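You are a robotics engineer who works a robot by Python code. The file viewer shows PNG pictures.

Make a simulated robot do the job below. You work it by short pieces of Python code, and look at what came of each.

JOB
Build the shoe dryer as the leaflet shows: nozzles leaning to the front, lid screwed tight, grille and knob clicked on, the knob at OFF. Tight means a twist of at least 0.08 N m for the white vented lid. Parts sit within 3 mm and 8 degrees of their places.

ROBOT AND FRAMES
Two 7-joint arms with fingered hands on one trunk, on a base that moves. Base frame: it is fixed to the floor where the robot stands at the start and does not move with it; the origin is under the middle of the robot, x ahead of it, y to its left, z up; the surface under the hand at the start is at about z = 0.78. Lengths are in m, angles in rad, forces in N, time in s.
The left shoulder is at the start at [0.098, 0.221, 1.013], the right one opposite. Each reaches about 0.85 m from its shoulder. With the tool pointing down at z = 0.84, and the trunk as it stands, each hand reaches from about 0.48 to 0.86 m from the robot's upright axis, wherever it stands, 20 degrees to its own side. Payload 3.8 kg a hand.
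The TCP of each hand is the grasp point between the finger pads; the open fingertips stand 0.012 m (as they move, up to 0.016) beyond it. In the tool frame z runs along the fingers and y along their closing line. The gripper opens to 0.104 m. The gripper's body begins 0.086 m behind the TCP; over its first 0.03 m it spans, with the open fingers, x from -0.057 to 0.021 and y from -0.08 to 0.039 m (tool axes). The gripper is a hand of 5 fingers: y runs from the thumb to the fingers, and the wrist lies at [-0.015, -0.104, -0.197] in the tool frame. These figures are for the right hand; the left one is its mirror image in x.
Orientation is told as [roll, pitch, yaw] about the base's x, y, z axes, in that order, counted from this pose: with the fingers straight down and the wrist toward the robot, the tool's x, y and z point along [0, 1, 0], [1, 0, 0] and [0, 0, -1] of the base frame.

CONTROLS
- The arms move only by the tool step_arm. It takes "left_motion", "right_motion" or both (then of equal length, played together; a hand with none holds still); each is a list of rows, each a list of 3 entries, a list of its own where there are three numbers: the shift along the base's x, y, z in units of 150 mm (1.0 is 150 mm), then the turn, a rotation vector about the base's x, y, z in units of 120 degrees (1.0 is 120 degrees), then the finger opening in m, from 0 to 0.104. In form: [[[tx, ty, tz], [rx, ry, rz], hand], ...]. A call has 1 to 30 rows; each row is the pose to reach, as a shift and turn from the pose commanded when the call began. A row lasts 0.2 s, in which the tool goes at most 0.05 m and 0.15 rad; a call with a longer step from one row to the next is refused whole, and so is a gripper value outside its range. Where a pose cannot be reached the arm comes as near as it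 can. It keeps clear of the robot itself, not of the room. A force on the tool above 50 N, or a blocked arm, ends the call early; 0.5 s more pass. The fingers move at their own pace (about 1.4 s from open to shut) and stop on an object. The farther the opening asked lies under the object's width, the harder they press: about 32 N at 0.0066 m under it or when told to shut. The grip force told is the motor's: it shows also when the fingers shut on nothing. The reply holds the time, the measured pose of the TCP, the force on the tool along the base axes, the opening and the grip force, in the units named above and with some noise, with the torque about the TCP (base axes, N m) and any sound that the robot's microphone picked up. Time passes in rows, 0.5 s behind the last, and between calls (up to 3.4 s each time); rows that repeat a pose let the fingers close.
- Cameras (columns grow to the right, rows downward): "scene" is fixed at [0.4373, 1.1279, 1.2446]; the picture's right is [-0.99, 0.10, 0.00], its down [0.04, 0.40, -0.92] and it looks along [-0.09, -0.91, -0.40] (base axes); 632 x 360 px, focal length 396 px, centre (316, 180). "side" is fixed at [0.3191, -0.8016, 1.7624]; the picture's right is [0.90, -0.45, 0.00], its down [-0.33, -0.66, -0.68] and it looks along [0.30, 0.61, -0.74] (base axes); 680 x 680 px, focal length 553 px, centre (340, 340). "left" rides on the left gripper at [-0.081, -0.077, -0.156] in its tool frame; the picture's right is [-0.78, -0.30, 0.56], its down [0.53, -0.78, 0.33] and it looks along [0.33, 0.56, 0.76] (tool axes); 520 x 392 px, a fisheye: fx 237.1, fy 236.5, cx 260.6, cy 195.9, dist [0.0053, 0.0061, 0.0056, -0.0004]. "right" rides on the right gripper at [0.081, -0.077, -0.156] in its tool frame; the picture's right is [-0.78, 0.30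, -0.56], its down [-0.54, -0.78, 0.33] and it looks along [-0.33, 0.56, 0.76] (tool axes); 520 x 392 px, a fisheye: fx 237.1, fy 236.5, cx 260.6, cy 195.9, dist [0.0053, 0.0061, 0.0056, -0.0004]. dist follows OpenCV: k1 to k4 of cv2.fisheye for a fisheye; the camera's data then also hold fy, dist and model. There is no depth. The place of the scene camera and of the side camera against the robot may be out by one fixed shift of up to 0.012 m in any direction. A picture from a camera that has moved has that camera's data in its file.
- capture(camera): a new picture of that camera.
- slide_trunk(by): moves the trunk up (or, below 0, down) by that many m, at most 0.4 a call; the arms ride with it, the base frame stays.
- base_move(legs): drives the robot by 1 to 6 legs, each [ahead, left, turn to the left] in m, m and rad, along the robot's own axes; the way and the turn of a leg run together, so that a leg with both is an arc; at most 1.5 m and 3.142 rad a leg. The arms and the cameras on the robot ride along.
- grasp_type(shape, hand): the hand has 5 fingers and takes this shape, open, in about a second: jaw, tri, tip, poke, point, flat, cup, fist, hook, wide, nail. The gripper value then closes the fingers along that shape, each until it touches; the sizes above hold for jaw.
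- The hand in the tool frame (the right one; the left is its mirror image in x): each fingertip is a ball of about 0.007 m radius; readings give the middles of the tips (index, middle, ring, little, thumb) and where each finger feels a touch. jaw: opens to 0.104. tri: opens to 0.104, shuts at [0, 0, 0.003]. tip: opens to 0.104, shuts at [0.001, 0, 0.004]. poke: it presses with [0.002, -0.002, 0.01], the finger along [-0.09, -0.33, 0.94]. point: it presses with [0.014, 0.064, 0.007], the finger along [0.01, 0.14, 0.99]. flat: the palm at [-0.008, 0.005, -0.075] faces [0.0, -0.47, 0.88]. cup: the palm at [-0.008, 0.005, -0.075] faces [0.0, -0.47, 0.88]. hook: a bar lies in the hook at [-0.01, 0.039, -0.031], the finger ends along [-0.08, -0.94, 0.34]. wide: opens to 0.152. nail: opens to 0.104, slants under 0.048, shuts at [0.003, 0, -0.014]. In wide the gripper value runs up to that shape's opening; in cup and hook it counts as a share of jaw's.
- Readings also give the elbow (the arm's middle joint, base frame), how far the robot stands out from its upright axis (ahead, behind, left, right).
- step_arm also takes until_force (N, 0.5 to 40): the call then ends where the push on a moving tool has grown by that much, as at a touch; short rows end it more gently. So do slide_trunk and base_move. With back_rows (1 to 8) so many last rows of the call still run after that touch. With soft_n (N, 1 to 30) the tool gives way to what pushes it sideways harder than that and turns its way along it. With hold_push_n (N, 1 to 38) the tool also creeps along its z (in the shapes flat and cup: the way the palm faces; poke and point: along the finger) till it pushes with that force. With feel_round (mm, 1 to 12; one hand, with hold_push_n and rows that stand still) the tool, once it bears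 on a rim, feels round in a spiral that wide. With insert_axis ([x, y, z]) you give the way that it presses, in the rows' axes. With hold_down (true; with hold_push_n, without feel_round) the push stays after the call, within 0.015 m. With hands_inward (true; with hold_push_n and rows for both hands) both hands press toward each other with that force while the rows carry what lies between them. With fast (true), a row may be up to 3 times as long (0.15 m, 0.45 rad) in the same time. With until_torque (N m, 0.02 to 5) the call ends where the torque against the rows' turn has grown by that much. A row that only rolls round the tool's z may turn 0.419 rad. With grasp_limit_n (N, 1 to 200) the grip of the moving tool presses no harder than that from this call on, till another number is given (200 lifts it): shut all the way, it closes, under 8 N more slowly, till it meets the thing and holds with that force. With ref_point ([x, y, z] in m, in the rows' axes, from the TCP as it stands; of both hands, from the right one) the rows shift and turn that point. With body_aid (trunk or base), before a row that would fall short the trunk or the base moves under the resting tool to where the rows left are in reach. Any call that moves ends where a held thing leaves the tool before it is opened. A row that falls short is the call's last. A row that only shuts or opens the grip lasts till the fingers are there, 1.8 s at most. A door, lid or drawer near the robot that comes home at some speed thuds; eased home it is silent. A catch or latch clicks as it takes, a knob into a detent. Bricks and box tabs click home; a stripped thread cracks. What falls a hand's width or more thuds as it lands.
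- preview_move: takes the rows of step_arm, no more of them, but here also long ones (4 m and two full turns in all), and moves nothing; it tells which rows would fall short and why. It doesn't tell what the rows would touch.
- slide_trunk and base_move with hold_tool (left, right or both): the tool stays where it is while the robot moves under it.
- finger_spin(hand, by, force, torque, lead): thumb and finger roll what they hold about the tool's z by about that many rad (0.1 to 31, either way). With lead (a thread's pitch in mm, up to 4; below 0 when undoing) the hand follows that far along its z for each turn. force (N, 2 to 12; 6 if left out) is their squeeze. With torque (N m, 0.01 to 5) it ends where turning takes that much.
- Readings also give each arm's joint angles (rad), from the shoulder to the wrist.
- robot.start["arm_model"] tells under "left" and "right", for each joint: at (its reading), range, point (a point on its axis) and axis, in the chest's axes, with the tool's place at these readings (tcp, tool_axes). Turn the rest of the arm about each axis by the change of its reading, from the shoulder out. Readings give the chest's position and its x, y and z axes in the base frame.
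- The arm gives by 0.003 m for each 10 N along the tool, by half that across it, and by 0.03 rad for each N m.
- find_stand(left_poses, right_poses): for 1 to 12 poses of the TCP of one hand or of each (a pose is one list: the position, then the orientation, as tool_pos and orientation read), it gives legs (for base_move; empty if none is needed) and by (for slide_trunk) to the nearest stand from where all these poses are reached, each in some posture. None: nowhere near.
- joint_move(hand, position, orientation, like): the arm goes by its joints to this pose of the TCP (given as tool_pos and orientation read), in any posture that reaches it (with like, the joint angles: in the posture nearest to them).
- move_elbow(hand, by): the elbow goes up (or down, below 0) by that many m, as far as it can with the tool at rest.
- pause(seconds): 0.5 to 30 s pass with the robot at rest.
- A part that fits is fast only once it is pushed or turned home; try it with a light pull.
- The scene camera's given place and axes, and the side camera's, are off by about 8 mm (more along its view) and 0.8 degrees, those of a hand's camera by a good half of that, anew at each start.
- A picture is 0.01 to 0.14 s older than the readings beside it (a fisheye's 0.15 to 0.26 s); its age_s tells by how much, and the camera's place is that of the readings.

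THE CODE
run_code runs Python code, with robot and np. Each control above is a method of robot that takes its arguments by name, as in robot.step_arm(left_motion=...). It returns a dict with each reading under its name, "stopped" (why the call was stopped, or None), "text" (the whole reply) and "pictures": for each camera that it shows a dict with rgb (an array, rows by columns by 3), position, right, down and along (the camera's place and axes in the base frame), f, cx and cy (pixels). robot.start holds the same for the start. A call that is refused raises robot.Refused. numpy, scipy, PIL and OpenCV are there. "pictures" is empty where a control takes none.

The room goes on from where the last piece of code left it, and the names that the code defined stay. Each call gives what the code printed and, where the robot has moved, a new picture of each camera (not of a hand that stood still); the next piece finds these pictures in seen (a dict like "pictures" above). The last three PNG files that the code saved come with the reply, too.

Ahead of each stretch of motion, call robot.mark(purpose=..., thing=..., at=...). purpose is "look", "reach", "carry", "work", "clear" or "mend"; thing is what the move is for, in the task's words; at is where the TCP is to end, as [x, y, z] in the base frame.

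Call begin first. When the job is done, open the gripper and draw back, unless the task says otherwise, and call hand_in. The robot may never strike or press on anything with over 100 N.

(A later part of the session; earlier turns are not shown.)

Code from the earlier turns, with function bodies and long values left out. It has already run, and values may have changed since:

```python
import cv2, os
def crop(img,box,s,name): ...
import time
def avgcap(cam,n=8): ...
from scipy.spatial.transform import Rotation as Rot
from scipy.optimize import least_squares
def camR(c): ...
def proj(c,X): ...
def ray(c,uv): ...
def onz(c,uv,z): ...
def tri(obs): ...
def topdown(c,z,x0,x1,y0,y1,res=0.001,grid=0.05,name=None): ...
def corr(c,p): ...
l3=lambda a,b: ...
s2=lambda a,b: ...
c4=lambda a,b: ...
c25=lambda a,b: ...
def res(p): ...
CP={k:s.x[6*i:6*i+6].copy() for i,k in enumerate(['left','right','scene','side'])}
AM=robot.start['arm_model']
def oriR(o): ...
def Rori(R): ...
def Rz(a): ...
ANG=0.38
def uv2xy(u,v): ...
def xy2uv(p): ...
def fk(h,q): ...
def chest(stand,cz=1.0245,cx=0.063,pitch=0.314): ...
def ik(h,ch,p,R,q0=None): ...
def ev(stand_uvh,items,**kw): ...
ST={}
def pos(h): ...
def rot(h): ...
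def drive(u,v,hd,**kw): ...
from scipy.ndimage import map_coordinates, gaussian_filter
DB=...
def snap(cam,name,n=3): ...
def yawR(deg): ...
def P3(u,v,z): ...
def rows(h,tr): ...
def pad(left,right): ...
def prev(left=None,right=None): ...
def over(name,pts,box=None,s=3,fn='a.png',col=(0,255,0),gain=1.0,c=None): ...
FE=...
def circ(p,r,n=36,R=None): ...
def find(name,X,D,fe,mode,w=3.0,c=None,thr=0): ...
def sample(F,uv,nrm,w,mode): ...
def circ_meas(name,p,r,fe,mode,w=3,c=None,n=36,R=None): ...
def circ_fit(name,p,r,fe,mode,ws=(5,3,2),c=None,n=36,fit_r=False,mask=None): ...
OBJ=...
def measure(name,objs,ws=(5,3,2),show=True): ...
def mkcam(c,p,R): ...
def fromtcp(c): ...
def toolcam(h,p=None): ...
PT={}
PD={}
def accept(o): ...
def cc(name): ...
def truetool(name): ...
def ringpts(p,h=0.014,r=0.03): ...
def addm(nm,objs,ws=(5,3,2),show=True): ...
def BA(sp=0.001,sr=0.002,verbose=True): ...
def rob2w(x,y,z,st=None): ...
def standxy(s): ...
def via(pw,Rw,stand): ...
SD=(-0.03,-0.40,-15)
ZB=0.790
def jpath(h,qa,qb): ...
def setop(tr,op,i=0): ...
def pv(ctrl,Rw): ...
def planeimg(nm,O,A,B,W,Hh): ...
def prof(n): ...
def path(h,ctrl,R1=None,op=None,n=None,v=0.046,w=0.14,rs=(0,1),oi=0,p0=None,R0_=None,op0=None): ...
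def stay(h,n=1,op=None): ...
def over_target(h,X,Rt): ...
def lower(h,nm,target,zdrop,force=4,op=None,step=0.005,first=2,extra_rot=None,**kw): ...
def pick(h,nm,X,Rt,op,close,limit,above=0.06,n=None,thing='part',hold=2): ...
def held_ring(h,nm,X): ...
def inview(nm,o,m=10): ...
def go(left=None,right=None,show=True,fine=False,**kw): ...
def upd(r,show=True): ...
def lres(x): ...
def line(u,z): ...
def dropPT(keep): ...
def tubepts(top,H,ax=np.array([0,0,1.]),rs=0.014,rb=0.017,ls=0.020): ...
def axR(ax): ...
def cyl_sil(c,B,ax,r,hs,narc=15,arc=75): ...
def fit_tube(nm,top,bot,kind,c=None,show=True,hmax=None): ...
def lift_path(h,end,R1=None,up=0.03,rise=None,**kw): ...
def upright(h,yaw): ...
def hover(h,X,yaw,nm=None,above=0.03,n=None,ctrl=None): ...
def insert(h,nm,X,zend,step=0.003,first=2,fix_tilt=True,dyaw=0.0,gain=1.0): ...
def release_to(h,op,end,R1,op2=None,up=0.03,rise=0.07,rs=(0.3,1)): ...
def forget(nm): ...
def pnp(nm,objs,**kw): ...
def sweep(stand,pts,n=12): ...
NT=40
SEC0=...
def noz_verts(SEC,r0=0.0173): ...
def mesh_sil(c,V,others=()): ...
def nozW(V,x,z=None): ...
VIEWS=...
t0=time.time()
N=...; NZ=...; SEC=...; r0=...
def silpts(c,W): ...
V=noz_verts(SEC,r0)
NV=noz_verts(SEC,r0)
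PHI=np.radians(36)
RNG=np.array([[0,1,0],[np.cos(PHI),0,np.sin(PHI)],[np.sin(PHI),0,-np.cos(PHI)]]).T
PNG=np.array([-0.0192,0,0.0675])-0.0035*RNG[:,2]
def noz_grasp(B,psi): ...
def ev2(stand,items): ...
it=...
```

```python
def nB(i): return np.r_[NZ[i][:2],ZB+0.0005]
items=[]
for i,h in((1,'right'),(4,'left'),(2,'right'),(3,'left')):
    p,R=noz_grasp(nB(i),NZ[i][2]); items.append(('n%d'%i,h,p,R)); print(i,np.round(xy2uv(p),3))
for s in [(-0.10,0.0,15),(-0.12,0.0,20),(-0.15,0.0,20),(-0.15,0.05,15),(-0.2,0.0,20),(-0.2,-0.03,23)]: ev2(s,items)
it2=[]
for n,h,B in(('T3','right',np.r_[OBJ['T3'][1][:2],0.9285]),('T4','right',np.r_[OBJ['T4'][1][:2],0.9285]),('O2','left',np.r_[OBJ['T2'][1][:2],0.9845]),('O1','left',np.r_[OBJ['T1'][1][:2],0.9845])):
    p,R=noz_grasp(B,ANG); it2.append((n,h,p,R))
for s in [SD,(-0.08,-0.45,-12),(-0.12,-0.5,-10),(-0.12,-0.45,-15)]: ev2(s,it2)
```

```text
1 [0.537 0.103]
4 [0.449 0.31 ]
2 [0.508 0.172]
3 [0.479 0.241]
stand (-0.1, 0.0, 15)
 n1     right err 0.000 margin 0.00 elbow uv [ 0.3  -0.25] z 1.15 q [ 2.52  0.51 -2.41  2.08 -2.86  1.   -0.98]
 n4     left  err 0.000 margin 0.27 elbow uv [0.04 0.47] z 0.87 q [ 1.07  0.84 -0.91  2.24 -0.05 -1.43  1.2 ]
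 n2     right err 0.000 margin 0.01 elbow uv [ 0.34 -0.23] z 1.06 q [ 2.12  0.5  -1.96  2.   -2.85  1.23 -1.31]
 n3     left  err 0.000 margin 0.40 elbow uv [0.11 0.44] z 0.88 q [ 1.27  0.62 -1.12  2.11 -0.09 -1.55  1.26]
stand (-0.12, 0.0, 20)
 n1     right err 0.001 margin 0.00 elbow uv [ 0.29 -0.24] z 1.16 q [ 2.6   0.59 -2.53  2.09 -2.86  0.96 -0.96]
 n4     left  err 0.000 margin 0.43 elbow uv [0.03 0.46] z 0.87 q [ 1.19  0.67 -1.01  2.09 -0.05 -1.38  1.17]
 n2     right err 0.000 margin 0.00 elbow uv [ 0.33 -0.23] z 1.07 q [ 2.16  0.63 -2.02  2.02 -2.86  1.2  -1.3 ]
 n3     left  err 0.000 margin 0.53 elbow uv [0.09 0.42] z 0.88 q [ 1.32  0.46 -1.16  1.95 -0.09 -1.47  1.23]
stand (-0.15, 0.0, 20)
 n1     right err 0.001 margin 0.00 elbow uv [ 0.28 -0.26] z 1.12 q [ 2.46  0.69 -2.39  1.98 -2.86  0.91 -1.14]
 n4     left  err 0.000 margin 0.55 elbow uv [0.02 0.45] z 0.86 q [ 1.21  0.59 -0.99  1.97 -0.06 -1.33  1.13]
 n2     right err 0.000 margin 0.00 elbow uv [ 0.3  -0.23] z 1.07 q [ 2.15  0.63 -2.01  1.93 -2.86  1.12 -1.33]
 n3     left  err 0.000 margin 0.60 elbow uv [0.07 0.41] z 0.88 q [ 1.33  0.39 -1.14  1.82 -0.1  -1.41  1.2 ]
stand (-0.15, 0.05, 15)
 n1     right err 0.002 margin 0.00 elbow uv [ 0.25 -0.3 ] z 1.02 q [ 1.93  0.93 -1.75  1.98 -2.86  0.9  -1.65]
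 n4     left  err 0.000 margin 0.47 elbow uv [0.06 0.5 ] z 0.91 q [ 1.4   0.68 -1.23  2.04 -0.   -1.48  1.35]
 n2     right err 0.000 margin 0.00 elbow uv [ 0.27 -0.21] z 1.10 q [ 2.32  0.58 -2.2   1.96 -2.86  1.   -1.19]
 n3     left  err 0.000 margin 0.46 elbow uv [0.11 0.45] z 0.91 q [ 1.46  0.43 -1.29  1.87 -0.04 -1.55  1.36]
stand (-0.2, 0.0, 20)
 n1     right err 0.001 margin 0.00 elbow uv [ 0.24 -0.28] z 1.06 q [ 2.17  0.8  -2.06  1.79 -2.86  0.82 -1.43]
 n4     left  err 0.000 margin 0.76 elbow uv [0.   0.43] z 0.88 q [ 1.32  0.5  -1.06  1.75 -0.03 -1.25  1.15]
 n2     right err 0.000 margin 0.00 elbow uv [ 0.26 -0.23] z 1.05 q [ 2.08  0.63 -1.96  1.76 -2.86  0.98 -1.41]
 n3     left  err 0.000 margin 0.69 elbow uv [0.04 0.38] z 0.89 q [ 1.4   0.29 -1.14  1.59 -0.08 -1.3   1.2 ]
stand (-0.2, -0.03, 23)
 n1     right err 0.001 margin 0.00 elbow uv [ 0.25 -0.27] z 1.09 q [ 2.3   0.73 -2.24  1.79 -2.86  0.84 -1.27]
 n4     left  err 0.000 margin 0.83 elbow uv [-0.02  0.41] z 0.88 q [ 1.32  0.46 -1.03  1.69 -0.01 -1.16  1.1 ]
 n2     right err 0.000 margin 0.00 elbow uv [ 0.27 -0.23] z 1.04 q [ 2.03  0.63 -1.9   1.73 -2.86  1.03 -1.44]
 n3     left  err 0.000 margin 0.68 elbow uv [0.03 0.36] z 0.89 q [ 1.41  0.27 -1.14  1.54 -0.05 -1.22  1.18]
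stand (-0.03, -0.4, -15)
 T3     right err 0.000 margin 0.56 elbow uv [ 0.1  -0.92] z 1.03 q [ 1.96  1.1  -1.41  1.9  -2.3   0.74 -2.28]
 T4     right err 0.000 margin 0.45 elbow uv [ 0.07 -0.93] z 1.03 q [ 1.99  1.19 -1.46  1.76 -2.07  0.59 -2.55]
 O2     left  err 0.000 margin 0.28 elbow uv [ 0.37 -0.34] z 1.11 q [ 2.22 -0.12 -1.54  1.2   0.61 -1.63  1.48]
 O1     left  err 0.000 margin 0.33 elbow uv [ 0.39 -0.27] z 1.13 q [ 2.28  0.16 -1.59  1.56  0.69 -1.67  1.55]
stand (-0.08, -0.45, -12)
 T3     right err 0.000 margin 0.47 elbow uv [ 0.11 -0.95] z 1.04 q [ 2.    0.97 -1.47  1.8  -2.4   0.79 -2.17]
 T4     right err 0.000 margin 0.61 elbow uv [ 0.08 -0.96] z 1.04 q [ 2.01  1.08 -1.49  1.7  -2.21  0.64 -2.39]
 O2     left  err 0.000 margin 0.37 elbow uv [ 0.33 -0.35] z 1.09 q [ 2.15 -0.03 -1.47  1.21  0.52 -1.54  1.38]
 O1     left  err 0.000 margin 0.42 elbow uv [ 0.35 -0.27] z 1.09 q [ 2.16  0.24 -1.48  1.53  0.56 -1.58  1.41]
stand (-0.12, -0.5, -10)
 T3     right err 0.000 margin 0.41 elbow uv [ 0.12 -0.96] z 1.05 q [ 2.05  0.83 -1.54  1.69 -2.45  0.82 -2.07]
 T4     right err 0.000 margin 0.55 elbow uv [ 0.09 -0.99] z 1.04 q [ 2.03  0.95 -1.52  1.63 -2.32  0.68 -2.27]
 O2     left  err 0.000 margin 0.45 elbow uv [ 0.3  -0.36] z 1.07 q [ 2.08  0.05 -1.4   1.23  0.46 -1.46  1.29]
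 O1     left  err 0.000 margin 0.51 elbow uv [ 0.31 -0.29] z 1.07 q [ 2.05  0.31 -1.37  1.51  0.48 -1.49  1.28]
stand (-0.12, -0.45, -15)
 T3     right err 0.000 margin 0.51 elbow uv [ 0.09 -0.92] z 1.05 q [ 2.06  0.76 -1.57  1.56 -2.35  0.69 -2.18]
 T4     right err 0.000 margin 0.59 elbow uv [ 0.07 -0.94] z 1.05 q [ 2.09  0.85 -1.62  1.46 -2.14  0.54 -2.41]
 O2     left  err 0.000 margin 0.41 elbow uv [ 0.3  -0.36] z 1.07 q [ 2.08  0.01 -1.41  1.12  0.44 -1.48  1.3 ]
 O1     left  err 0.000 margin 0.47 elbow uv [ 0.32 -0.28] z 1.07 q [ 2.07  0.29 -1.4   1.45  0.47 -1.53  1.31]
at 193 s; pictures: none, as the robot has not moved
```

```python
def score(stand,items):
    ch=chest(list(standxy(stand))); o=[]
    for n,h,p,R in items:
        q0=np.array([1.9,0.5,-1.5,1.7,0.7,-1.4,1.0]) if h=='left' else np.array([1.9,0.8,-1.5,1.7,-1.9,1.0,-2.2])
        q,e,mg,el=ik(h,ch,p,R,q0); o.append((mg if e<0.002 else -1,q,el))
    return o
res=[]
for u in(-0.08,-0.14,-0.2,-0.26):
    for v in(0.0,0.07,0.14,0.21):
        for hd in(0,10,20,30):
            o=score((u,v,hd),items); res.append((min(x[0] for x in o),u,v,hd,[round(x[0],2) for x in o]))
res.sort(reverse=True)
for r in res[:14]: print(np.round(r[0],2),r[1:])
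for r in res[:3]: ev2(r[1:4],items)
print(ST['stands out'])
```

```text
0.16 (-0.26, 0.21, 0, [np.float64(0.38), np.float64(0.41), np.float64(0.16), np.float64(0.46)])
0.15 (-0.26, 0.0, 0, [np.float64(0.15), np.float64(0.67), np.float64(0.15), np.float64(0.69)])
0.12 (-0.26, 0.21, 10, [np.float64(0.33), np.float64(0.52), np.float64(0.12), np.float64(0.3)])
0.08 (-0.26, 0.14, 0, [np.float64(0.24), np.float64(0.51), np.float64(0.08), np.float64(0.53)])
0.07 (-0.26, 0.07, 0, [np.float64(0.15), np.float64(0.62), np.float64(0.07), np.float64(0.59)])
0.06 (-0.2, 0.21, 0, [np.float64(0.24), np.float64(0.26), np.float64(0.06), np.float64(0.34)])
0.05 (-0.2, 0.21, 20, [np.float64(0.24), np.float64(0.4), np.float64(0.05), np.float64(0.15)])
0.05 (-0.26, 0.0, 10, [np.float64(0.05), np.float64(0.81), np.float64(0.07), np.float64(0.76)])
0.04 (-0.2, 0.21, 10, [np.float64(0.22), np.float64(0.42), np.float64(0.04), np.float64(0.38)])
0.03 (-0.26, 0.14, 10, [np.float64(0.18), np.float64(0.61), np.float64(0.03), np.float64(0.5)])
0.03 (-0.2, 0.0, 0, [np.float64(0.03), np.float64(0.42), np.float64(0.07), np.float64(0.55)])
0.01 (-0.26, 0.14, 20, [np.float64(0.17), np.float64(0.47), np.float64(0.01), np.float64(0.22)])
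0.01 (-0.26, 0.07, 10, [np.float64(0.08), np.float64(0.68), np.float64(0.01), np.float64(0.64)])
0.0 (-0.26, 0.0, 20, [np.float64(0.01), np.float64(0.74), np.float64(0.0), np.float64(0.56)])
stand (-0.26, 0.21, 0)
 n1     right err 0.000 margin 0.38 elbow uv [ 0.08 -0.17] z 0.98 q [ 1.74  0.68 -1.51  1.35 -2.48  0.36 -2.29]
 n4     left  err 0.000 margin 0.40 elbow uv [0.1  0.53] z 0.93 q [ 1.56  0.45 -1.34  1.66  0.02 -1.61  1.47]
 n2     right err 0.000 margin 0.16 elbow uv [ 0.09 -0.15] z 0.96 q [ 1.65  0.59 -1.4   1.47 -2.7   0.55 -2.13]
 n3     left  err 0.000 margin 0.46 elbow uv [0.11 0.45] z 0.90 q [ 1.46  0.15 -1.16  1.37 -0.19 -1.55  1.33]
stand (-0.26, 0.0, 0)
 n1     right err 0.000 margin 0.15 elbow uv [ 0.13 -0.23] z 1.00 q [ 1.87  0.12 -1.72  1.02 -2.71  0.51 -1.83]
 n4     left  err 0.000 margin 0.67 elbow uv [0.   0.44] z 0.90 q [ 1.18  0.92 -0.87  1.84  0.04 -1.24  1.23]
 n2     right err 0.000 margin 0.15 elbow uv [ 0.13 -0.18] z 1.02 q [ 1.93 -0.06 -1.84  0.97 -2.71  0.59 -1.66]
 n3     left  err 0.000 margin 0.69 elbow uv [0.05 0.39] z 0.89 q [ 1.3   0.71 -0.97  1.71 -0.04 -1.32  1.23]
stand (-0.26, 0.21, 10)
 n1     right err 0.000 margin 0.33 elbow uv [ 0.09 -0.18] z 0.97 q [ 1.59  0.99 -1.33  1.56 -2.53  0.42 -2.29]
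 n4     left  err 0.000 margin 0.52 elbow uv [0.06 0.5 ] z 0.89 q [ 1.41  0.11 -1.16  1.45 -0.2  -1.49  1.27]
 n2     right err 0.000 margin 0.12 elbow uv [ 0.11 -0.16] z 0.94 q [ 1.5   0.89 -1.23  1.67 -2.74  0.62 -2.15]
 n3     left  err 0.000 margin 0.30 elbow uv [0.09 0.44] z 0.95 q [ 1.64 -0.1  -1.4   1.1   0.   -1.43  1.46]
[0.724, 0.364, 0.342, 0.545]
at 193 s; pictures: none, as the robot has not moved
```

```python
c=cc('C58')
for n,uv in(('basin1',(985/2,462/2)),('basin1L',(940/2,450/2)),('tablefoot',(1130/2,515/2)),('pillar',(970/2,365/2)),('mat',(830/2,395/2)),('mat2',(1264/2,622/2)),('mat3',(1140/2,720/2))): print(n,np.round(xy2uv(onz(c,uv,0.0)),2))
print('tablecloth',np.round(xy2uv(onz(c,(1066/2,315/2),0.62)),2))
for its in (items[:2],items[2:]):
    res=[]
    for u in(-0.16,-0.2,-0.24):
        for v in(0.14,0.21,0.28,0.35):
            for hd in(-10,0,10):
                o=score((u,v,hd),its); res.append((min(x[0] for x in o),u,v,hd,[float(round(x[0],2)) for x in o]))
    res.sort(reverse=True)
    for r in res[:8]: print(np.round(r[0],2),r[1:])
    for r in res[:2]: ev2(r[1:4],its)
```

```text
basin1 [-1.08 -0.45]
basin1L [-1.01 -0.56]
tablefoot [-1.21 -0.08]
pillar [-1.62 -0.98]
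mat [-0.96 -1.02]
mat2 [-1.08  0.32]
mat3 [-0.56  0.36]
tablecloth [-0.82 -0.15]
0.37 (-0.24, 0.28, 10, [0.49, 0.37])
0.36 (-0.24, 0.28, 0, [0.52, 0.36])
0.35 (-0.2, 0.28, 0, [0.41, 0.35])
0.35 (-0.2, 0.28, 10, [0.4, 0.35])
0.34 (-0.16, 0.28, 0, [0.34, 0.34])
0.32 (-0.24, 0.21, 0, [0.32, 0.38])
0.32 (-0.24, 0.35, 0, [0.44, 0.32])
0.29 (-0.2, 0.35, 0, [0.52, 0.29])
stand (-0.24, 0.28, 10)
 n1     right err 0.000 margin 0.49 elbow uv [ 0.07 -0.15] z 0.98 q [ 1.65  1.19 -1.43  1.63 -2.38  0.3  -2.39]
 n4     left  err 0.000 margin 0.37 elbow uv [0.1  0.53] z 0.92 q [ 1.52 -0.03 -1.32  1.36 -0.12 -1.6   1.4 ]
stand (-0.24, 0.28, 0)
 n1     right err 0.000 margin 0.52 elbow uv [ 0.07 -0.15] z 0.99 q [ 1.8   0.87 -1.61  1.45 -2.34  0.26 -2.38]
 n4     left  err 0.000 margin 0.31 elbow uv [0.12 0.53] z 0.88 q [ 1.38  0.2  -1.15  1.59 -0.24 -1.69  1.32]
0.3 (-0.24, 0.35, -10, [0.5, 0.3])
0.28 (-0.24, 0.28, -10, [0.31, 0.28])
0.25 (-0.24, 0.28, 0, [0.25, 0.38])
0.25 (-0.2, 0.35, -10, [0.39, 0.25])
0.24 (-0.16, 0.35, -10, [0.32, 0.24])
0.2 (-0.2, 0.35, 0, [0.35, 0.2])
0.19 (-0.2, 0.28, 0, [0.19, 0.31])
0.19 (-0.16, 0.35, 0, [0.3, 0.19])
stand (-0.24, 0.35, -10)
 n2     right err 0.000 margin 0.50 elbow uv [ 0.04 -0.08] z 0.99 q [ 1.82  0.64 -1.63  1.4  -2.36  0.27 -2.35]
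 n3     left  err 0.000 margin 0.28 elbow uv [0.18 0.48] z 0.94 q [ 1.63  0.04 -1.38  1.21 -0.01 -1.72  1.54]
stand (-0.24, 0.28, -10)
 n2     right err 0.000 margin 0.31 elbow uv [ 0.06 -0.11] z 0.97 q [ 1.72  0.5  -1.49  1.4  -2.55  0.42 -2.25]
 n3     left  err 0.000 margin 0.30 elbow uv [0.16 0.46] z 0.87 q [ 1.33  0.19 -1.02  1.48 -0.34 -1.7   1.28]
at 193 s; pictures: none, as the robot has not moved
```

```python
SN=(-0.21,0.28,0)
G={i:noz_grasp(nB(i),NZ[i][2]) for i in (1,2,3,4)}
pL,RL=via(G[4][0]-0.20*G[4][1][:,2],G[4][1],SN); pR,RR=via(G[1][0]-0.20*G[1][1][:,2],G[1][1],SN)
print(xy2uv(pL),pL[2],xy2uv(pR),pR[2])
tl=release_to('left',0.046,pL,RL,up=0.03,rise=0.055,rs=(0.25,1))
tr=stay('right',1)+path('right',[(pos('right')+pR)/2+[0,0,0.01],pR],RR,0.046,n=len(tl)-1)
print(len(tl),len(tr))
for a,b in zip(tl,tr): print(np.round(xy2uv(a[0]),3),round(a[0][2],3),np.round(xy2uv(b[0]),3),round(b[0][2],3))
prev(tl,tr)
gl=via(*G[4],SN); gr=via(*G[1],SN)
prev(tl+[(gl[0],gl[1],0.046)],tr+[(gr[0],gr[1],0.046)])
tipR=pR+RR@[0,0.037,0.012]; tipL=pL+RL@[0,0.037,0.012]
print(np.round(sweep(SN,[tipR,tipL]),3),tipR[2],tipL[2])
```

```text
[ 0.4986 -0.5719] 1.0226349583553018 [ 0.528  -0.7937] 1.0226349583553018
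12 12
[ 0.607 -0.611] 0.998 [ 0.449 -0.863] 1.03
[ 0.607 -0.611] 1.004 [ 0.452 -0.86 ] 1.03
[ 0.607 -0.611] 1.019 [ 0.459 -0.854] 1.031
[ 0.606 -0.61 ] 1.042 [ 0.471 -0.844] 1.032
[ 0.585 -0.603] 1.044 [ 0.482 -0.834] 1.032
[ 0.564 -0.595] 1.04 [ 0.493 -0.824] 1.031
[ 0.543 -0.588] 1.035 [ 0.505 -0.814] 1.029
[ 0.524 -0.581] 1.03 [ 0.514 -0.806] 1.027
[ 0.511 -0.577] 1.026 [ 0.521 -0.8  ] 1.025
[ 0.503 -0.574] 1.024 [ 0.525 -0.796] 1.023
[ 0.499 -0.572] 1.023 [ 0.528 -0.794] 1.023
[ 0.499 -0.572] 1.023 [ 0.528 -0.794] 1.023
preview 12 every row is in reach
left fingertips at the last pose, as now bent (base frame): [[0.692, -0.347, 1.028], [0.682, -0.33, 1.028], [0.626, -0.345, 1.073], [0.616, -0.337, 1.075], [0.662, -0.352, 1.009]]
right fingertips at the last pose, as now bent (base frame): [[0.804, -0.52, 1.036], [0.813, -0.536, 1.036], [0.765, -0.582, 1.062], [0.766, -0.595, 1.067], [0.764, -0.553, 1.0]]
preview 13 every row is in reach
left fingertips at the last pose, as now bent (base frame): [[0.794, -0.288, 0.867], [0.784, -0.271, 0.867], [0.728, -0.286, 0.911], [0.718, -0.278, 0.913], [0.764, -0.293, 0.848]]
right fingertips at the last pose, as now bent (base frame): [[0.906, -0.462, 0.874], [0.915, -0.478, 0.874], [0.867, -0.524, 0.9], [0.868, -0.537, 0.905], [0.866, -0.495, 0.838]]
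[[ 0.565 -0.789  0.535 -0.567]
 [ 0.565 -0.71   0.53  -0.489]
 [ 0.563 -0.631  0.523 -0.41 ]
 [ 0.56  -0.552  0.514 -0.333]
 [ 0.554 -0.473  0.503 -0.255]
 [ 0.547 -0.394  0.491 -0.178]
 [ 0.538 -0.316  0.476 -0.101]
 [ 0.526 -0.238  0.46  -0.024]
 [ 0.513 -0.16   0.441  0.052]
 [ 0.498 -0.083  0.421  0.128]
 [ 0.482 -0.005  0.399  0.203]
 [ 0.463  0.071  0.376  0.277]] 1.0346748087576239 1.0346748087576239
at 193 s; pictures: scene, side
```

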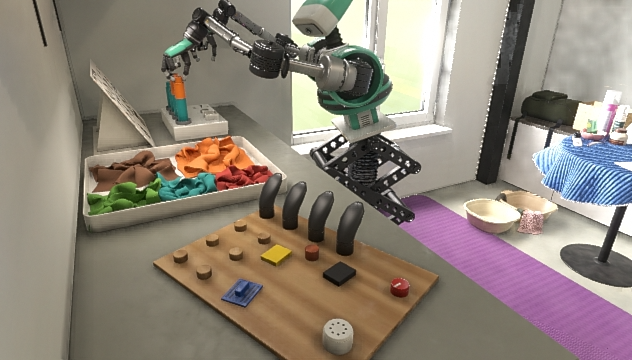

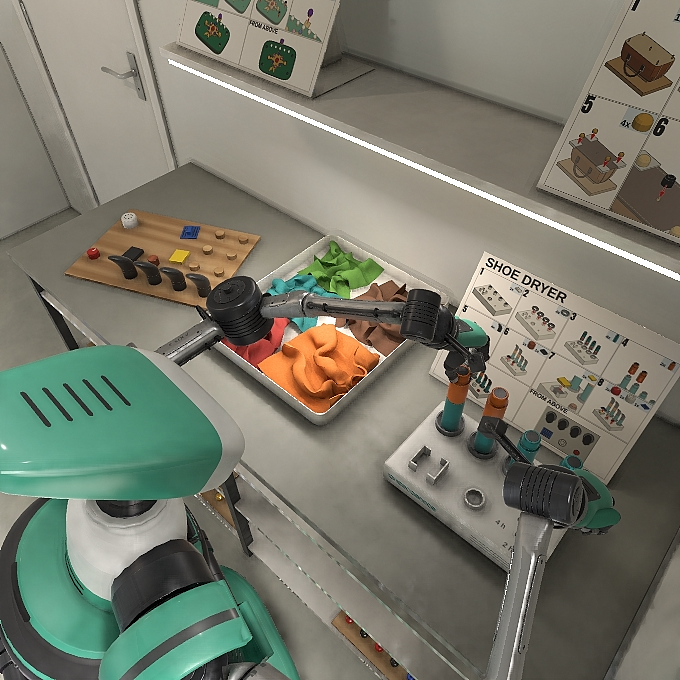

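```python
print(ST['left_ft_force'],ST.get('left_mean force'))
robot.mark(purpose='clear',thing='orange tube',at=list(map(float,pL)))
go(tl,tr)
snap('left','L59');snap('right','R59');snap('side','S59')
print(ST['left_joint angles'],ST['right_joint angles'])
crop(DB['L59']['rgb'],(0,0,520,392),2,'a.png');crop(DB['R59']['rgb'],(0,0,520,392),2,'b.png')
```

```text
[-0.2, 0.5, 2.6] [-0.22, 0.08, -0.18]
t 197.4 stopped:  | base [0.125, -0.3907, 0.112]
   left [0.6755, -0.3461, 1.0208] [-0.002, -0.625, 0.523] F [-0.1, -0.1, -0.4] T [0.03, -0.03, -0.02] op 0.0475 g 0.0 elb [ 0.37 -0.27] 1.16
   right [0.7867, -0.5408, 1.021] [0.0, -0.629, 0.515] F [0.1, 0.4, 0.6] T [0.0, -0.03, 0.01] op 0.0462 g 0.0 elb [ 0.03 -0.93] 1.02
   err left [ 0.4  0.1 -1.8] [-0.18  0.12 -0.06]
   err right [ 2.   0.4 -1.6] [ 0.02 -0.03 -0.15]
[2.342, 0.164, -1.693, 1.847, 0.843, -1.951, 1.876] [1.733, 1.286, -1.152, 1.958, -1.937, 0.637, -2.695]
at 197 s; pictures: scene, right, left, side, a.png, b.png
```

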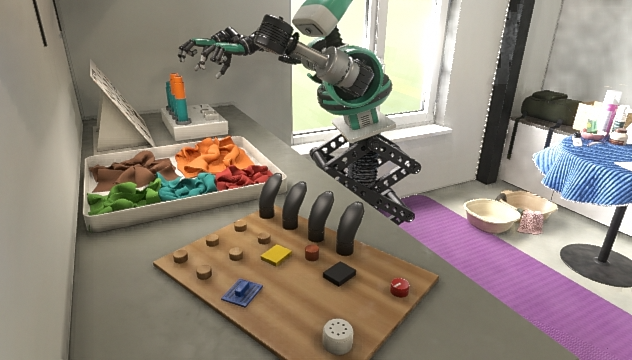

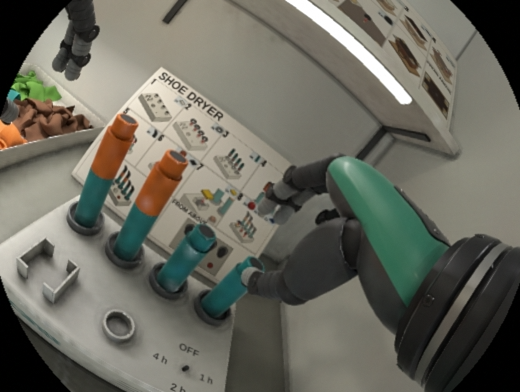

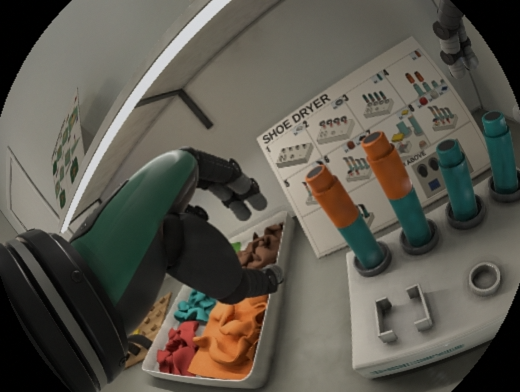

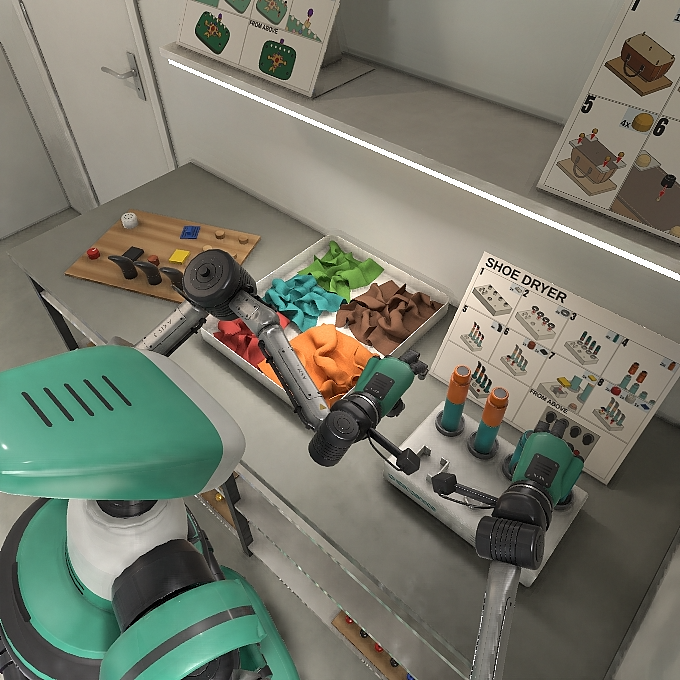

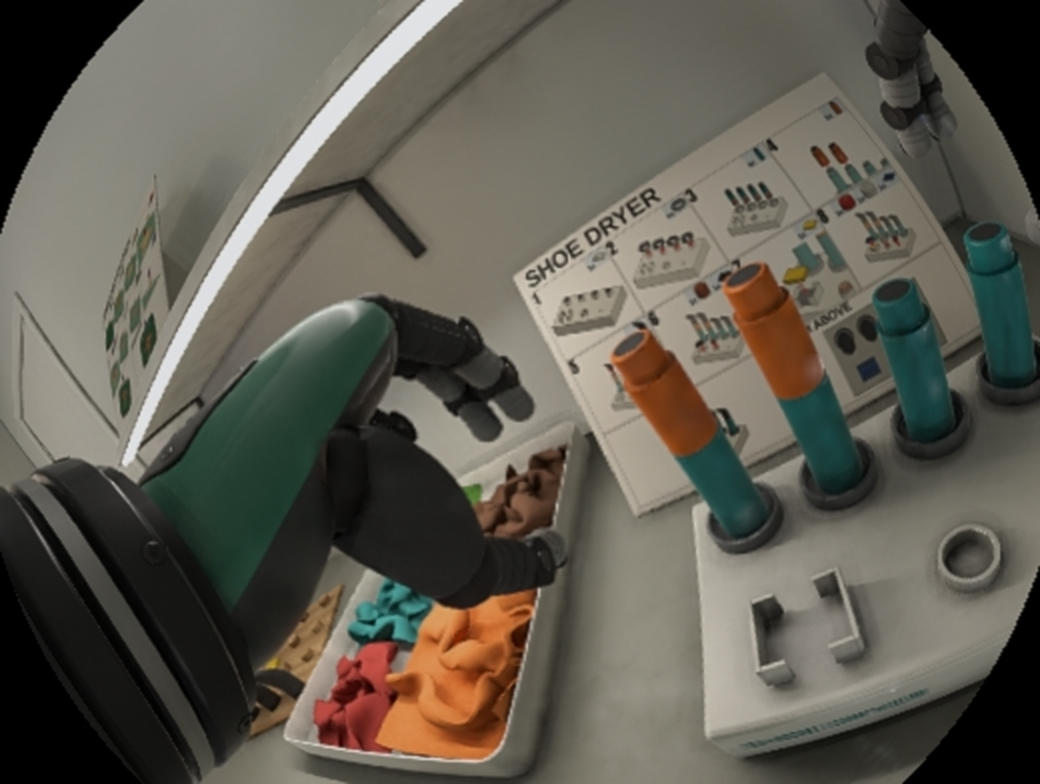

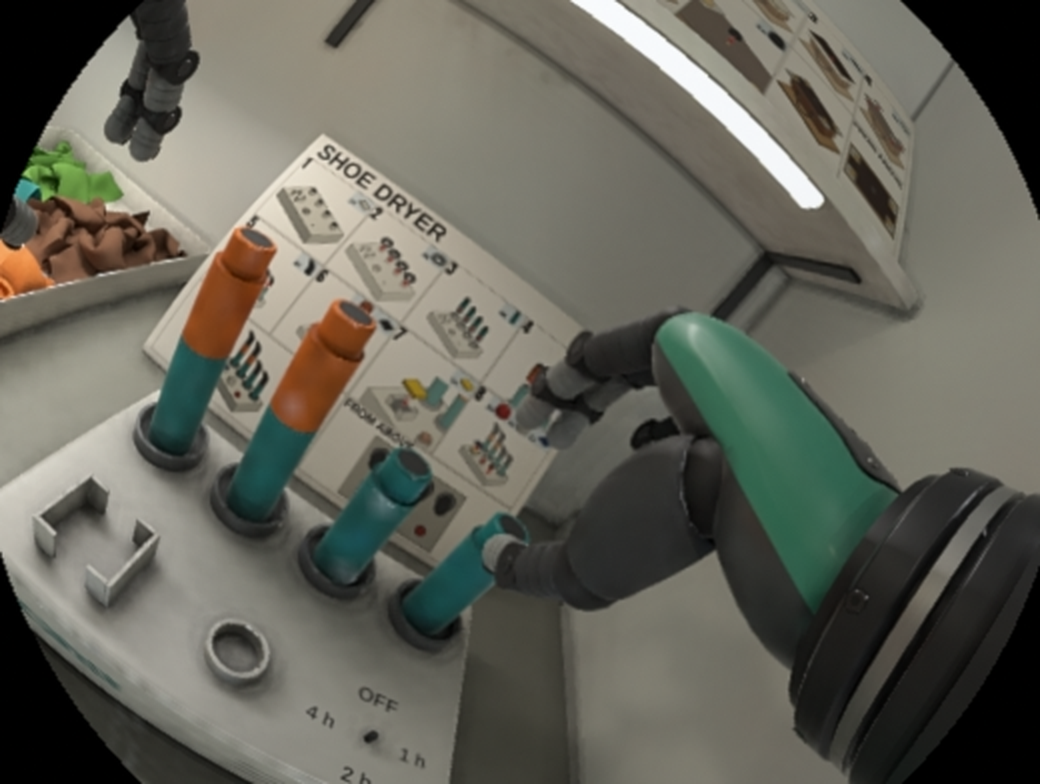

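```python
OBJ['O1']=['orange',np.r_[OBJ['T1'][1][:2],1.0037]]; OBJ['O2']=['orange',np.r_[OBJ['T2'][1][:2],1.0037]]
pnp('L59',['T3','T4','cup']); pnp('R59',['T3','cup']); pnp('R58',['T3','T4','cup'])
for nm in('L59','R59','R58','S59'): addm(nm,['O1','O2'])
for o in('O1','O2'):
    print(o,tri([(cc(nm),PT[nm,o][0]) for nm in('L59','R59','S59')]),OBJ[o][1])
robot.mark(purpose='reach',thing='black nozzles',at=list(map(float,G[1][0]-0.20*G[1][1][:,2])))
drive(*SN)
snap('left','L60');snap('right','R60');snap('scene','C60')
crop(DB['L60']['rgb'],(0,0,520,392),2,'a.png');crop(DB['R60']['rgb'],(0,0,520,392),2,'b.png')
```

```text
L59 pd [-1.  -0.1  0.2  3.5 -1.6  2.1] res {'T3': 0.2, 'T4': 0.21, 'cup': 0.05} off [0.1 0.9 1.3]
R59 pd [ 0.1  0.1 -0.4 -1.9  0.7  2.3] res {'T3': 0.08, 'cup': 0.1} off [-0.4 -0.5 -0.1]
R58 pd [ 0.   0.1  0.6 -1.4  0.2  1.1] res {'T3': 0.24, 'T4': 0.27, 'cup': 0.13} off [ 0.1 -0.4 -0.6]
L59 O1 [ 0.7 -0.3] r 0.0095 rms 0.21 frac 0.97
L59 O2 [-0.2 -0. ] r 0.0096 rms 0.20 frac 1.00
R59 O1 [ 0.8 -0.6] r 0.0092 rms 0.19 frac 1.00
R59 O2 [0.4 0.1] r 0.0095 rms 0.20 frac 0.94
R58 O1 [ 0.9 -0.1] r 0.0099 rms 0.12 frac 1.00
R58 O2 [0.5 0.1] r 0.0104 rms 0.11 frac 1.00
S59 O1 [-0.5 -0. ] r 0.0100 rms 0.18 frac 1.00
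S59 O2 [-0.5  0.4] r 0.0102 rms 0.07 frac 1.00
O1 (array([ 0.7906, -0.3408,  1.004 ]), [array([-0.1,  0.1]), array([-0.4, -0.3]), array([0.4, 0.1])]) [ 0.7907 -0.3401  1.0037]
O2 (array([ 0.8187, -0.4106,  1.004 ]), [array([-0.1, -0.1]), array([-0.3, -0.1]), array([0.2, 0.1])]) [ 0.8192 -0.4105  1.0037]
leg [-0.2724  0.6608] 0.268 goal [-0.2989  0.1821] 0.38
t 201.8 stopped:  | base [-0.3007, 0.1814, 0.384]
   left [0.2259, 0.3684, 1.0213] [-0.001, -0.625, 0.79] F [0.6, -0.2, -0.3] T [-0.01, -0.03, 0.0] op 0.0475 g 0.1 elb [0.14 0.52] 1.16
   right [0.3839, 0.2081, 1.0213] [0.003, -0.63, 0.783] F [-0.1, 0.7, -0.1] T [0.03, 0.01, 0.0] op 0.0462 g 0.1 elb [-0.01 -0.22] 1.03
at 202 s; pictures: scene, right, left, side, a.png, b.png
```

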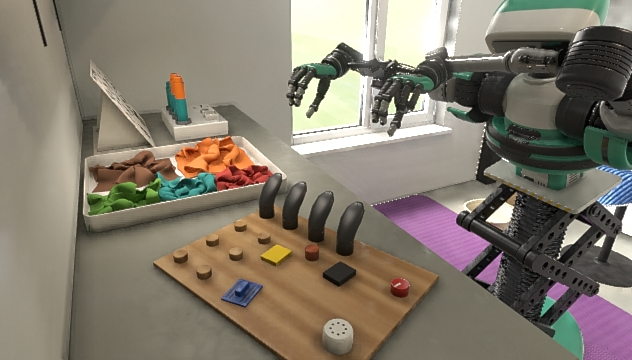

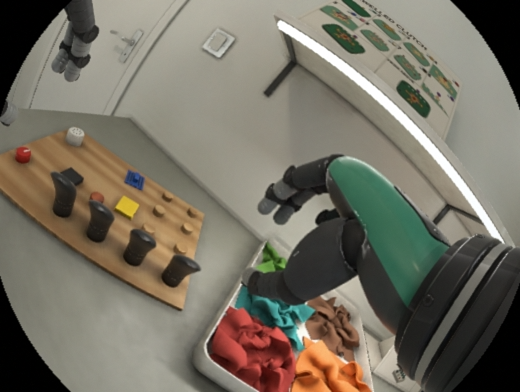

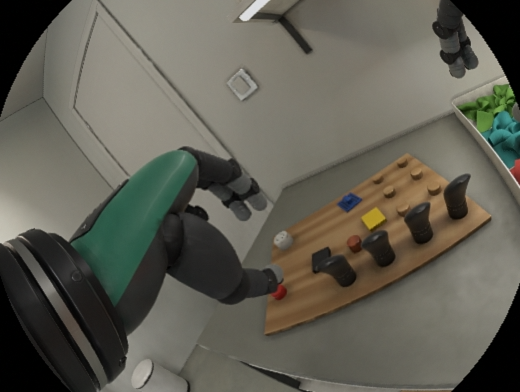

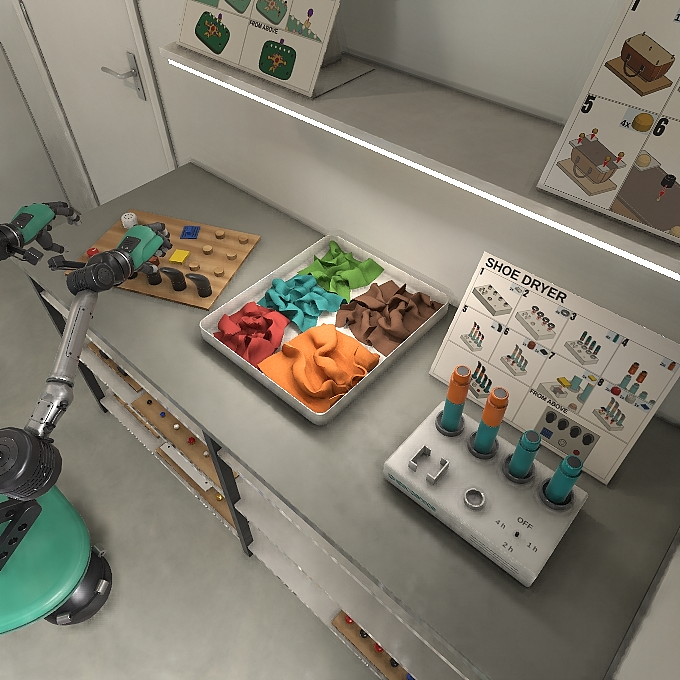

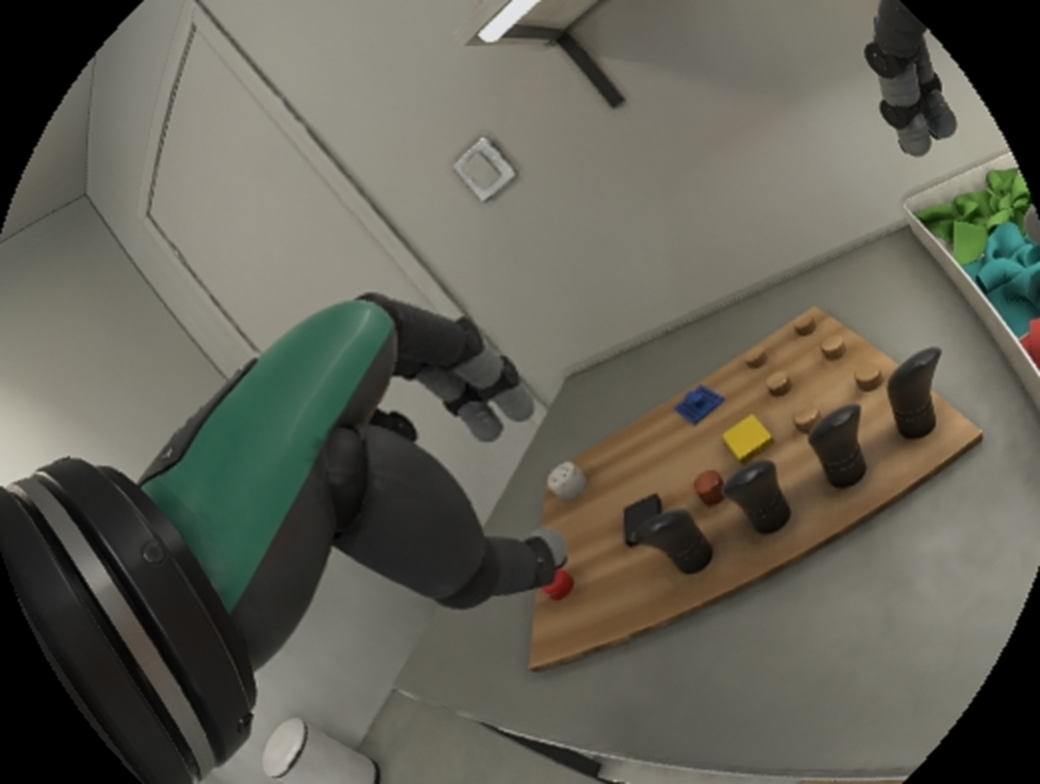

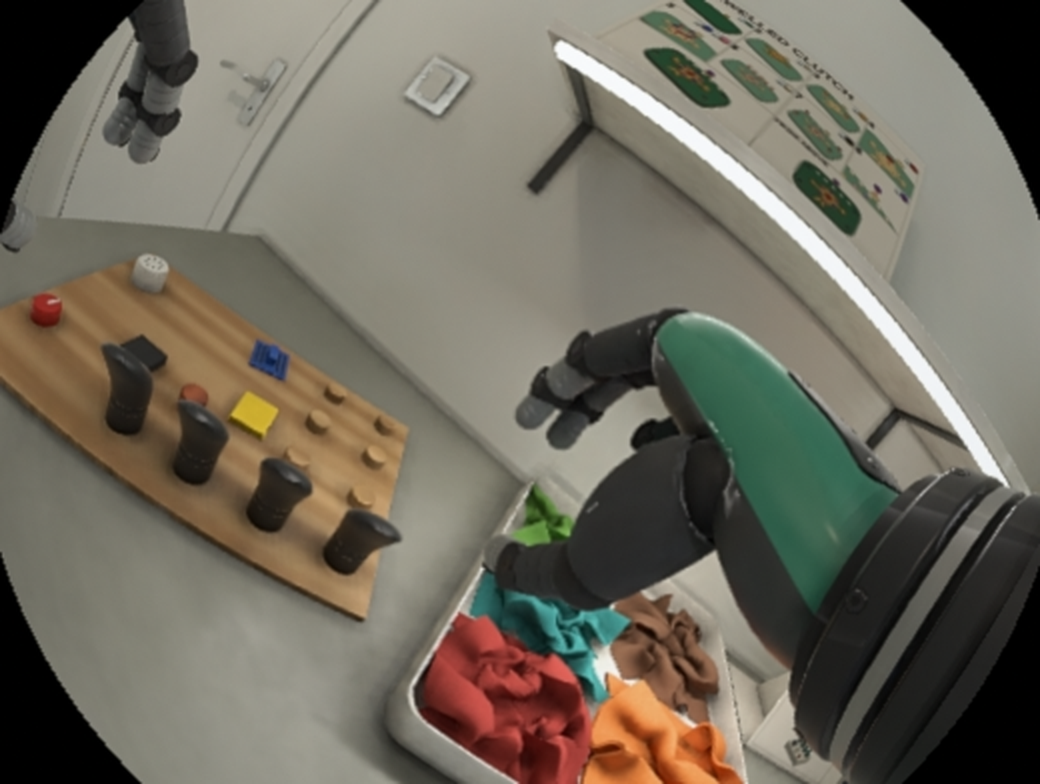

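```python
snap('side','S60')
def noz_pnp(nm,ids,extra=(),sp=0.003,sr=0.006,ws=(4,3,2),show=True,mask=None):
    forget(nm); b=fromtcp(DB[nm]); cp=CP[DB[nm]['cam']]; F=FE['sl'](DB[nm]['rgb']); x=np.zeros(6); Ws={i:nozW(NV,NZ[i]) for i in ids}
    for w in ws:
        c=corr(b,cp+x); X=[];M=[];N=[]
        for i in ids:
            E,uv,nr=mesh_sil(c,Ws[i],[Ws[j] for j in ids if j!=i]); d,st=sample(F,uv,nr,w,'up'); ok=st>0.35*np.percentile(st,70)
            if mask is not None: ok&=mask(uv)
            X.append(Ws[i].reshape(-1,3)[E[ok]]); M.append((uv+d[:,None]*nr)[ok]); N.append(nr[ok])
        X=np.vstack(X);M=np.vstack(M);N=np.vstack(N)
        f=lambda y:np.r_[(np.sum((proj(corr(b,cp+y[:6]),X).mean(1)-M)*N,1)+y[6])/0.8,y[:6]/np.array([sp]*3+[sr]*3),y[6]/0.3]
        s=least_squares(f,np.r_[x,0],x_scale=0.001,loss='soft_l1',f_scale=0.6); x=s.x[:6]
    PD[nm]=x; p,R=truetool(nm)
    if show: print(nm,'pd',np.round(x*1000,1),'bias %.2f'%s.x[6],'n',len(M),'med %.2f'%np.median(np.abs(s.fun[:-7])*0.8),'off',np.round((p-DB[nm]['tcp'])*1000,1),'rot',np.round(np.degrees(Rot.from_matrix(R@DB[nm]['R'].T).as_rotvec()),2))
    return M
for nm,fn,box in(('L60','a.png',(300,150,500,310)),('R60','b.png',(30,150,230,310))):
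    M=noz_pnp(nm,[1,2,3,4]); over(nm,[np.vstack([silpts(cc(nm),nozW(NV,NZ[i])) for i in NZ])],box,5,fn,gain=1.5)
    p,R=truetool(nm)
    for i in (1,4): print(i,np.round((G[i][0]-(p-DB[nm]['tcp'])),4))
```

```text
L60 pd [-0.8 -2.6  1.1 -5.1  0.2  2.5] bias -0.10 n 275 med 0.15 off [1.  1.1 1.4] rot [-0.13  0.27  0.13]
1 [0.4593 0.2937 0.8594]
4 [0.3015 0.4532 0.8594]
R60 pd [ 0.4 -1.5  1.9 -0.6 -1.3 -0.2] bias -0.21 n 289 med 0.14 off [1.7 1.6 0.6] rot [-0.03  0.07  0.04]
1 [0.4586 0.2933 0.8603]
4 [0.3008 0.4527 0.8603]
at 202 s; pictures: a.png, b.png
```

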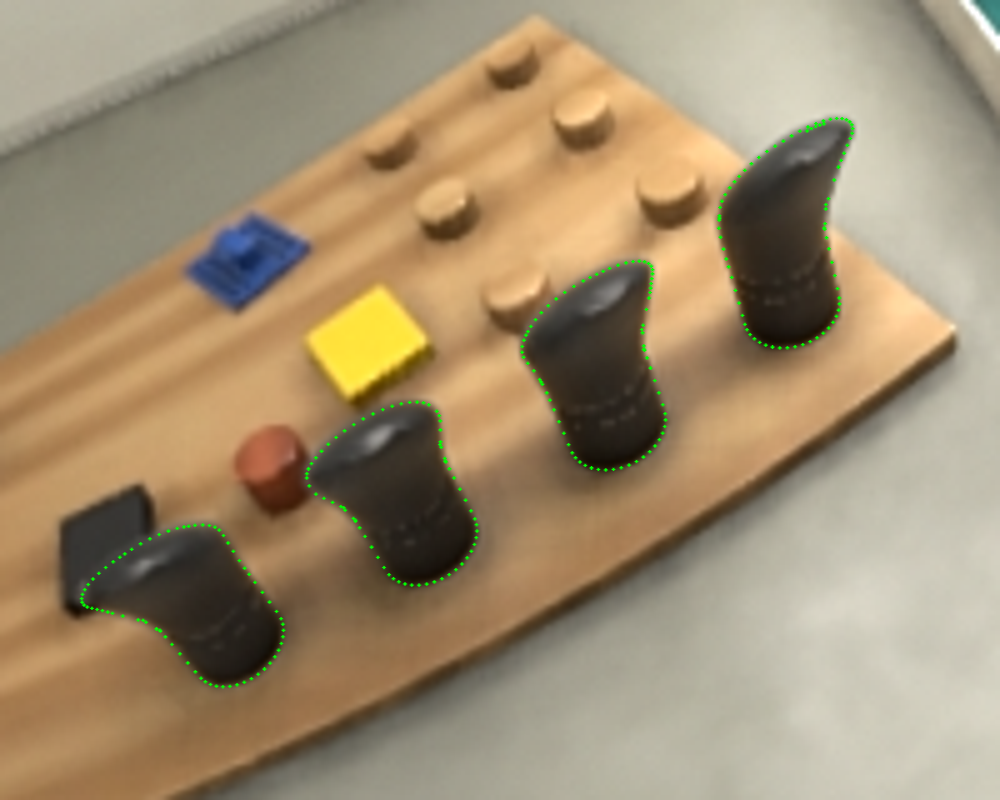

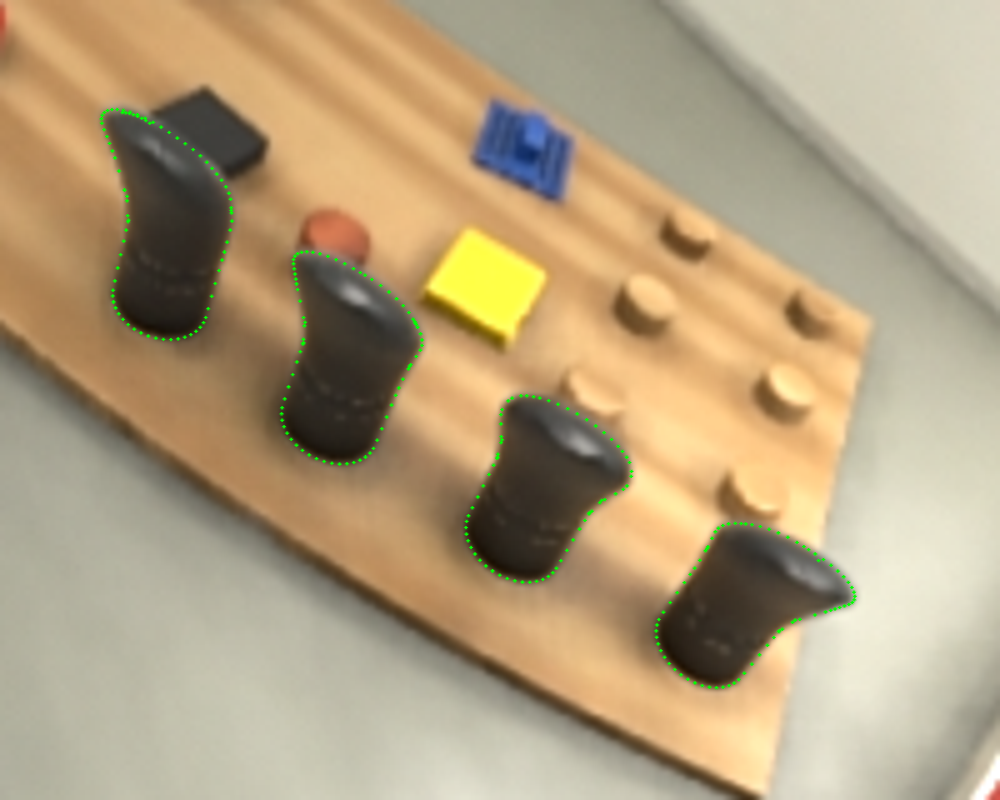

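```python
def noz_reach(h,nm,i,op=0.046,back=0.06,ctrl=(),n=None):
    p,R=truetool(nm); g,Rt=G[i]; g=g-(p-DB[nm]['tcp'])
    return path(h,list(ctrl)+[g-back*Rt[:,2],g],Rt,op,n=n,rs=(0,0.7),v=0.04)
tl=noz_reach('left','L60',4); tr=noz_reach('right','R60',1); tl,tr=pad(tl,tr)
r=prev(tl,tr)
if 'every row is in reach' in r['text']:
    robot.mark(purpose='reach',thing='black nozzles',at=list(map(float,tr[-1][0])))
    go(tl+setop([tl[-1]]*2,0.004),tr+setop([tr[-1]]*2,0.004),grasp_limit_n=20)
    snap('left','L61');snap('right','R61');snap('scene','C61')
    print(ST['left_joint angles'],ST['right_joint angles'],ST['left_fingertips'],ST['right_fingertips'])
    for nm,fn,i in(('L61','a.png',4),('R61','b.png',1)): over(nm,[silpts(cc(nm),nozW(NV,NZ[i]))],(130,130,390,392),3.5,fn,gain=1.6)
```

```text
preview 8 every row is in reach
left fingertips at the last pose, as now bent (base frame): [[0.326, 0.465, 0.874], [0.313, 0.477, 0.875], [0.256, 0.443, 0.9], [0.245, 0.447, 0.905], [0.284, 0.437, 0.839]]
right fingertips at the last pose, as now bent (base frame): [[0.471, 0.319, 0.875], [0.484, 0.306, 0.875], [0.45, 0.249, 0.901], [0.455, 0.237, 0.906], [0.442, 0.277, 0.839]]
t 206.0 stopped:  | base [-0.3006, 0.1812, 0.384]
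   left [0.3004, 0.4535, 0.8589] [-0.003, -0.625, 0.79] F [0.36, 0.25, 0.47] T [-0.01, -0.01, -0.01] op 0.018 g 20.1 elb [0.17 0.53] 1.08
   right [0.4604, 0.2953, 0.8597] [0.002, -0.63, 0.781] F [-0.13, 0.17, 0.75] T [0.02, -0.01, -0.01] op 0.0157 g 17.6 elb [ 0.07 -0.15] 0.96
   >> ['left_touch: [[-0.0078, 0.0115, 0.0052], [0.0079, 0.01, 0.0048], -, -, [-0.0005, -0.0119, 0.0025]]', 'right_touch: [[0.0066, 0.0096, 0.0056], [-0.0082, 0.0095, 0.0051], -, -, [-0.0001, -0.0134, 0.0034]]']
   err left [-1.1  0.3 -0.5] [-0.23  0.03 -0.15]
   err right [ 1.8  2.  -0.6] [ 0.13 -0.   -0.2 ]
[2.114, 0.202, -2.03, 1.676, 0.579, -1.632, 2.037] [1.482, 0.911, -1.246, 1.564, -2.382, 0.37, -2.531] [[-0.0087, 0.015, 0.0036], [0.0077, 0.0148, 0.0034], [0.0244, -0.0077, -0.0625], [0.0364, -0.008, -0.068], [-0.0002, -0.0174, 0.0019]] [[0.0087, 0.0124, 0.0054], [-0.0091, 0.0141, 0.0037], [-0.025, -0.0061, -0.0633], [-0.0361, -0.007, -0.0686], [0.0, -0.0191, 0.0024]]
at 206 s; pictures: scene, right, left, side, a.png, b.png
```

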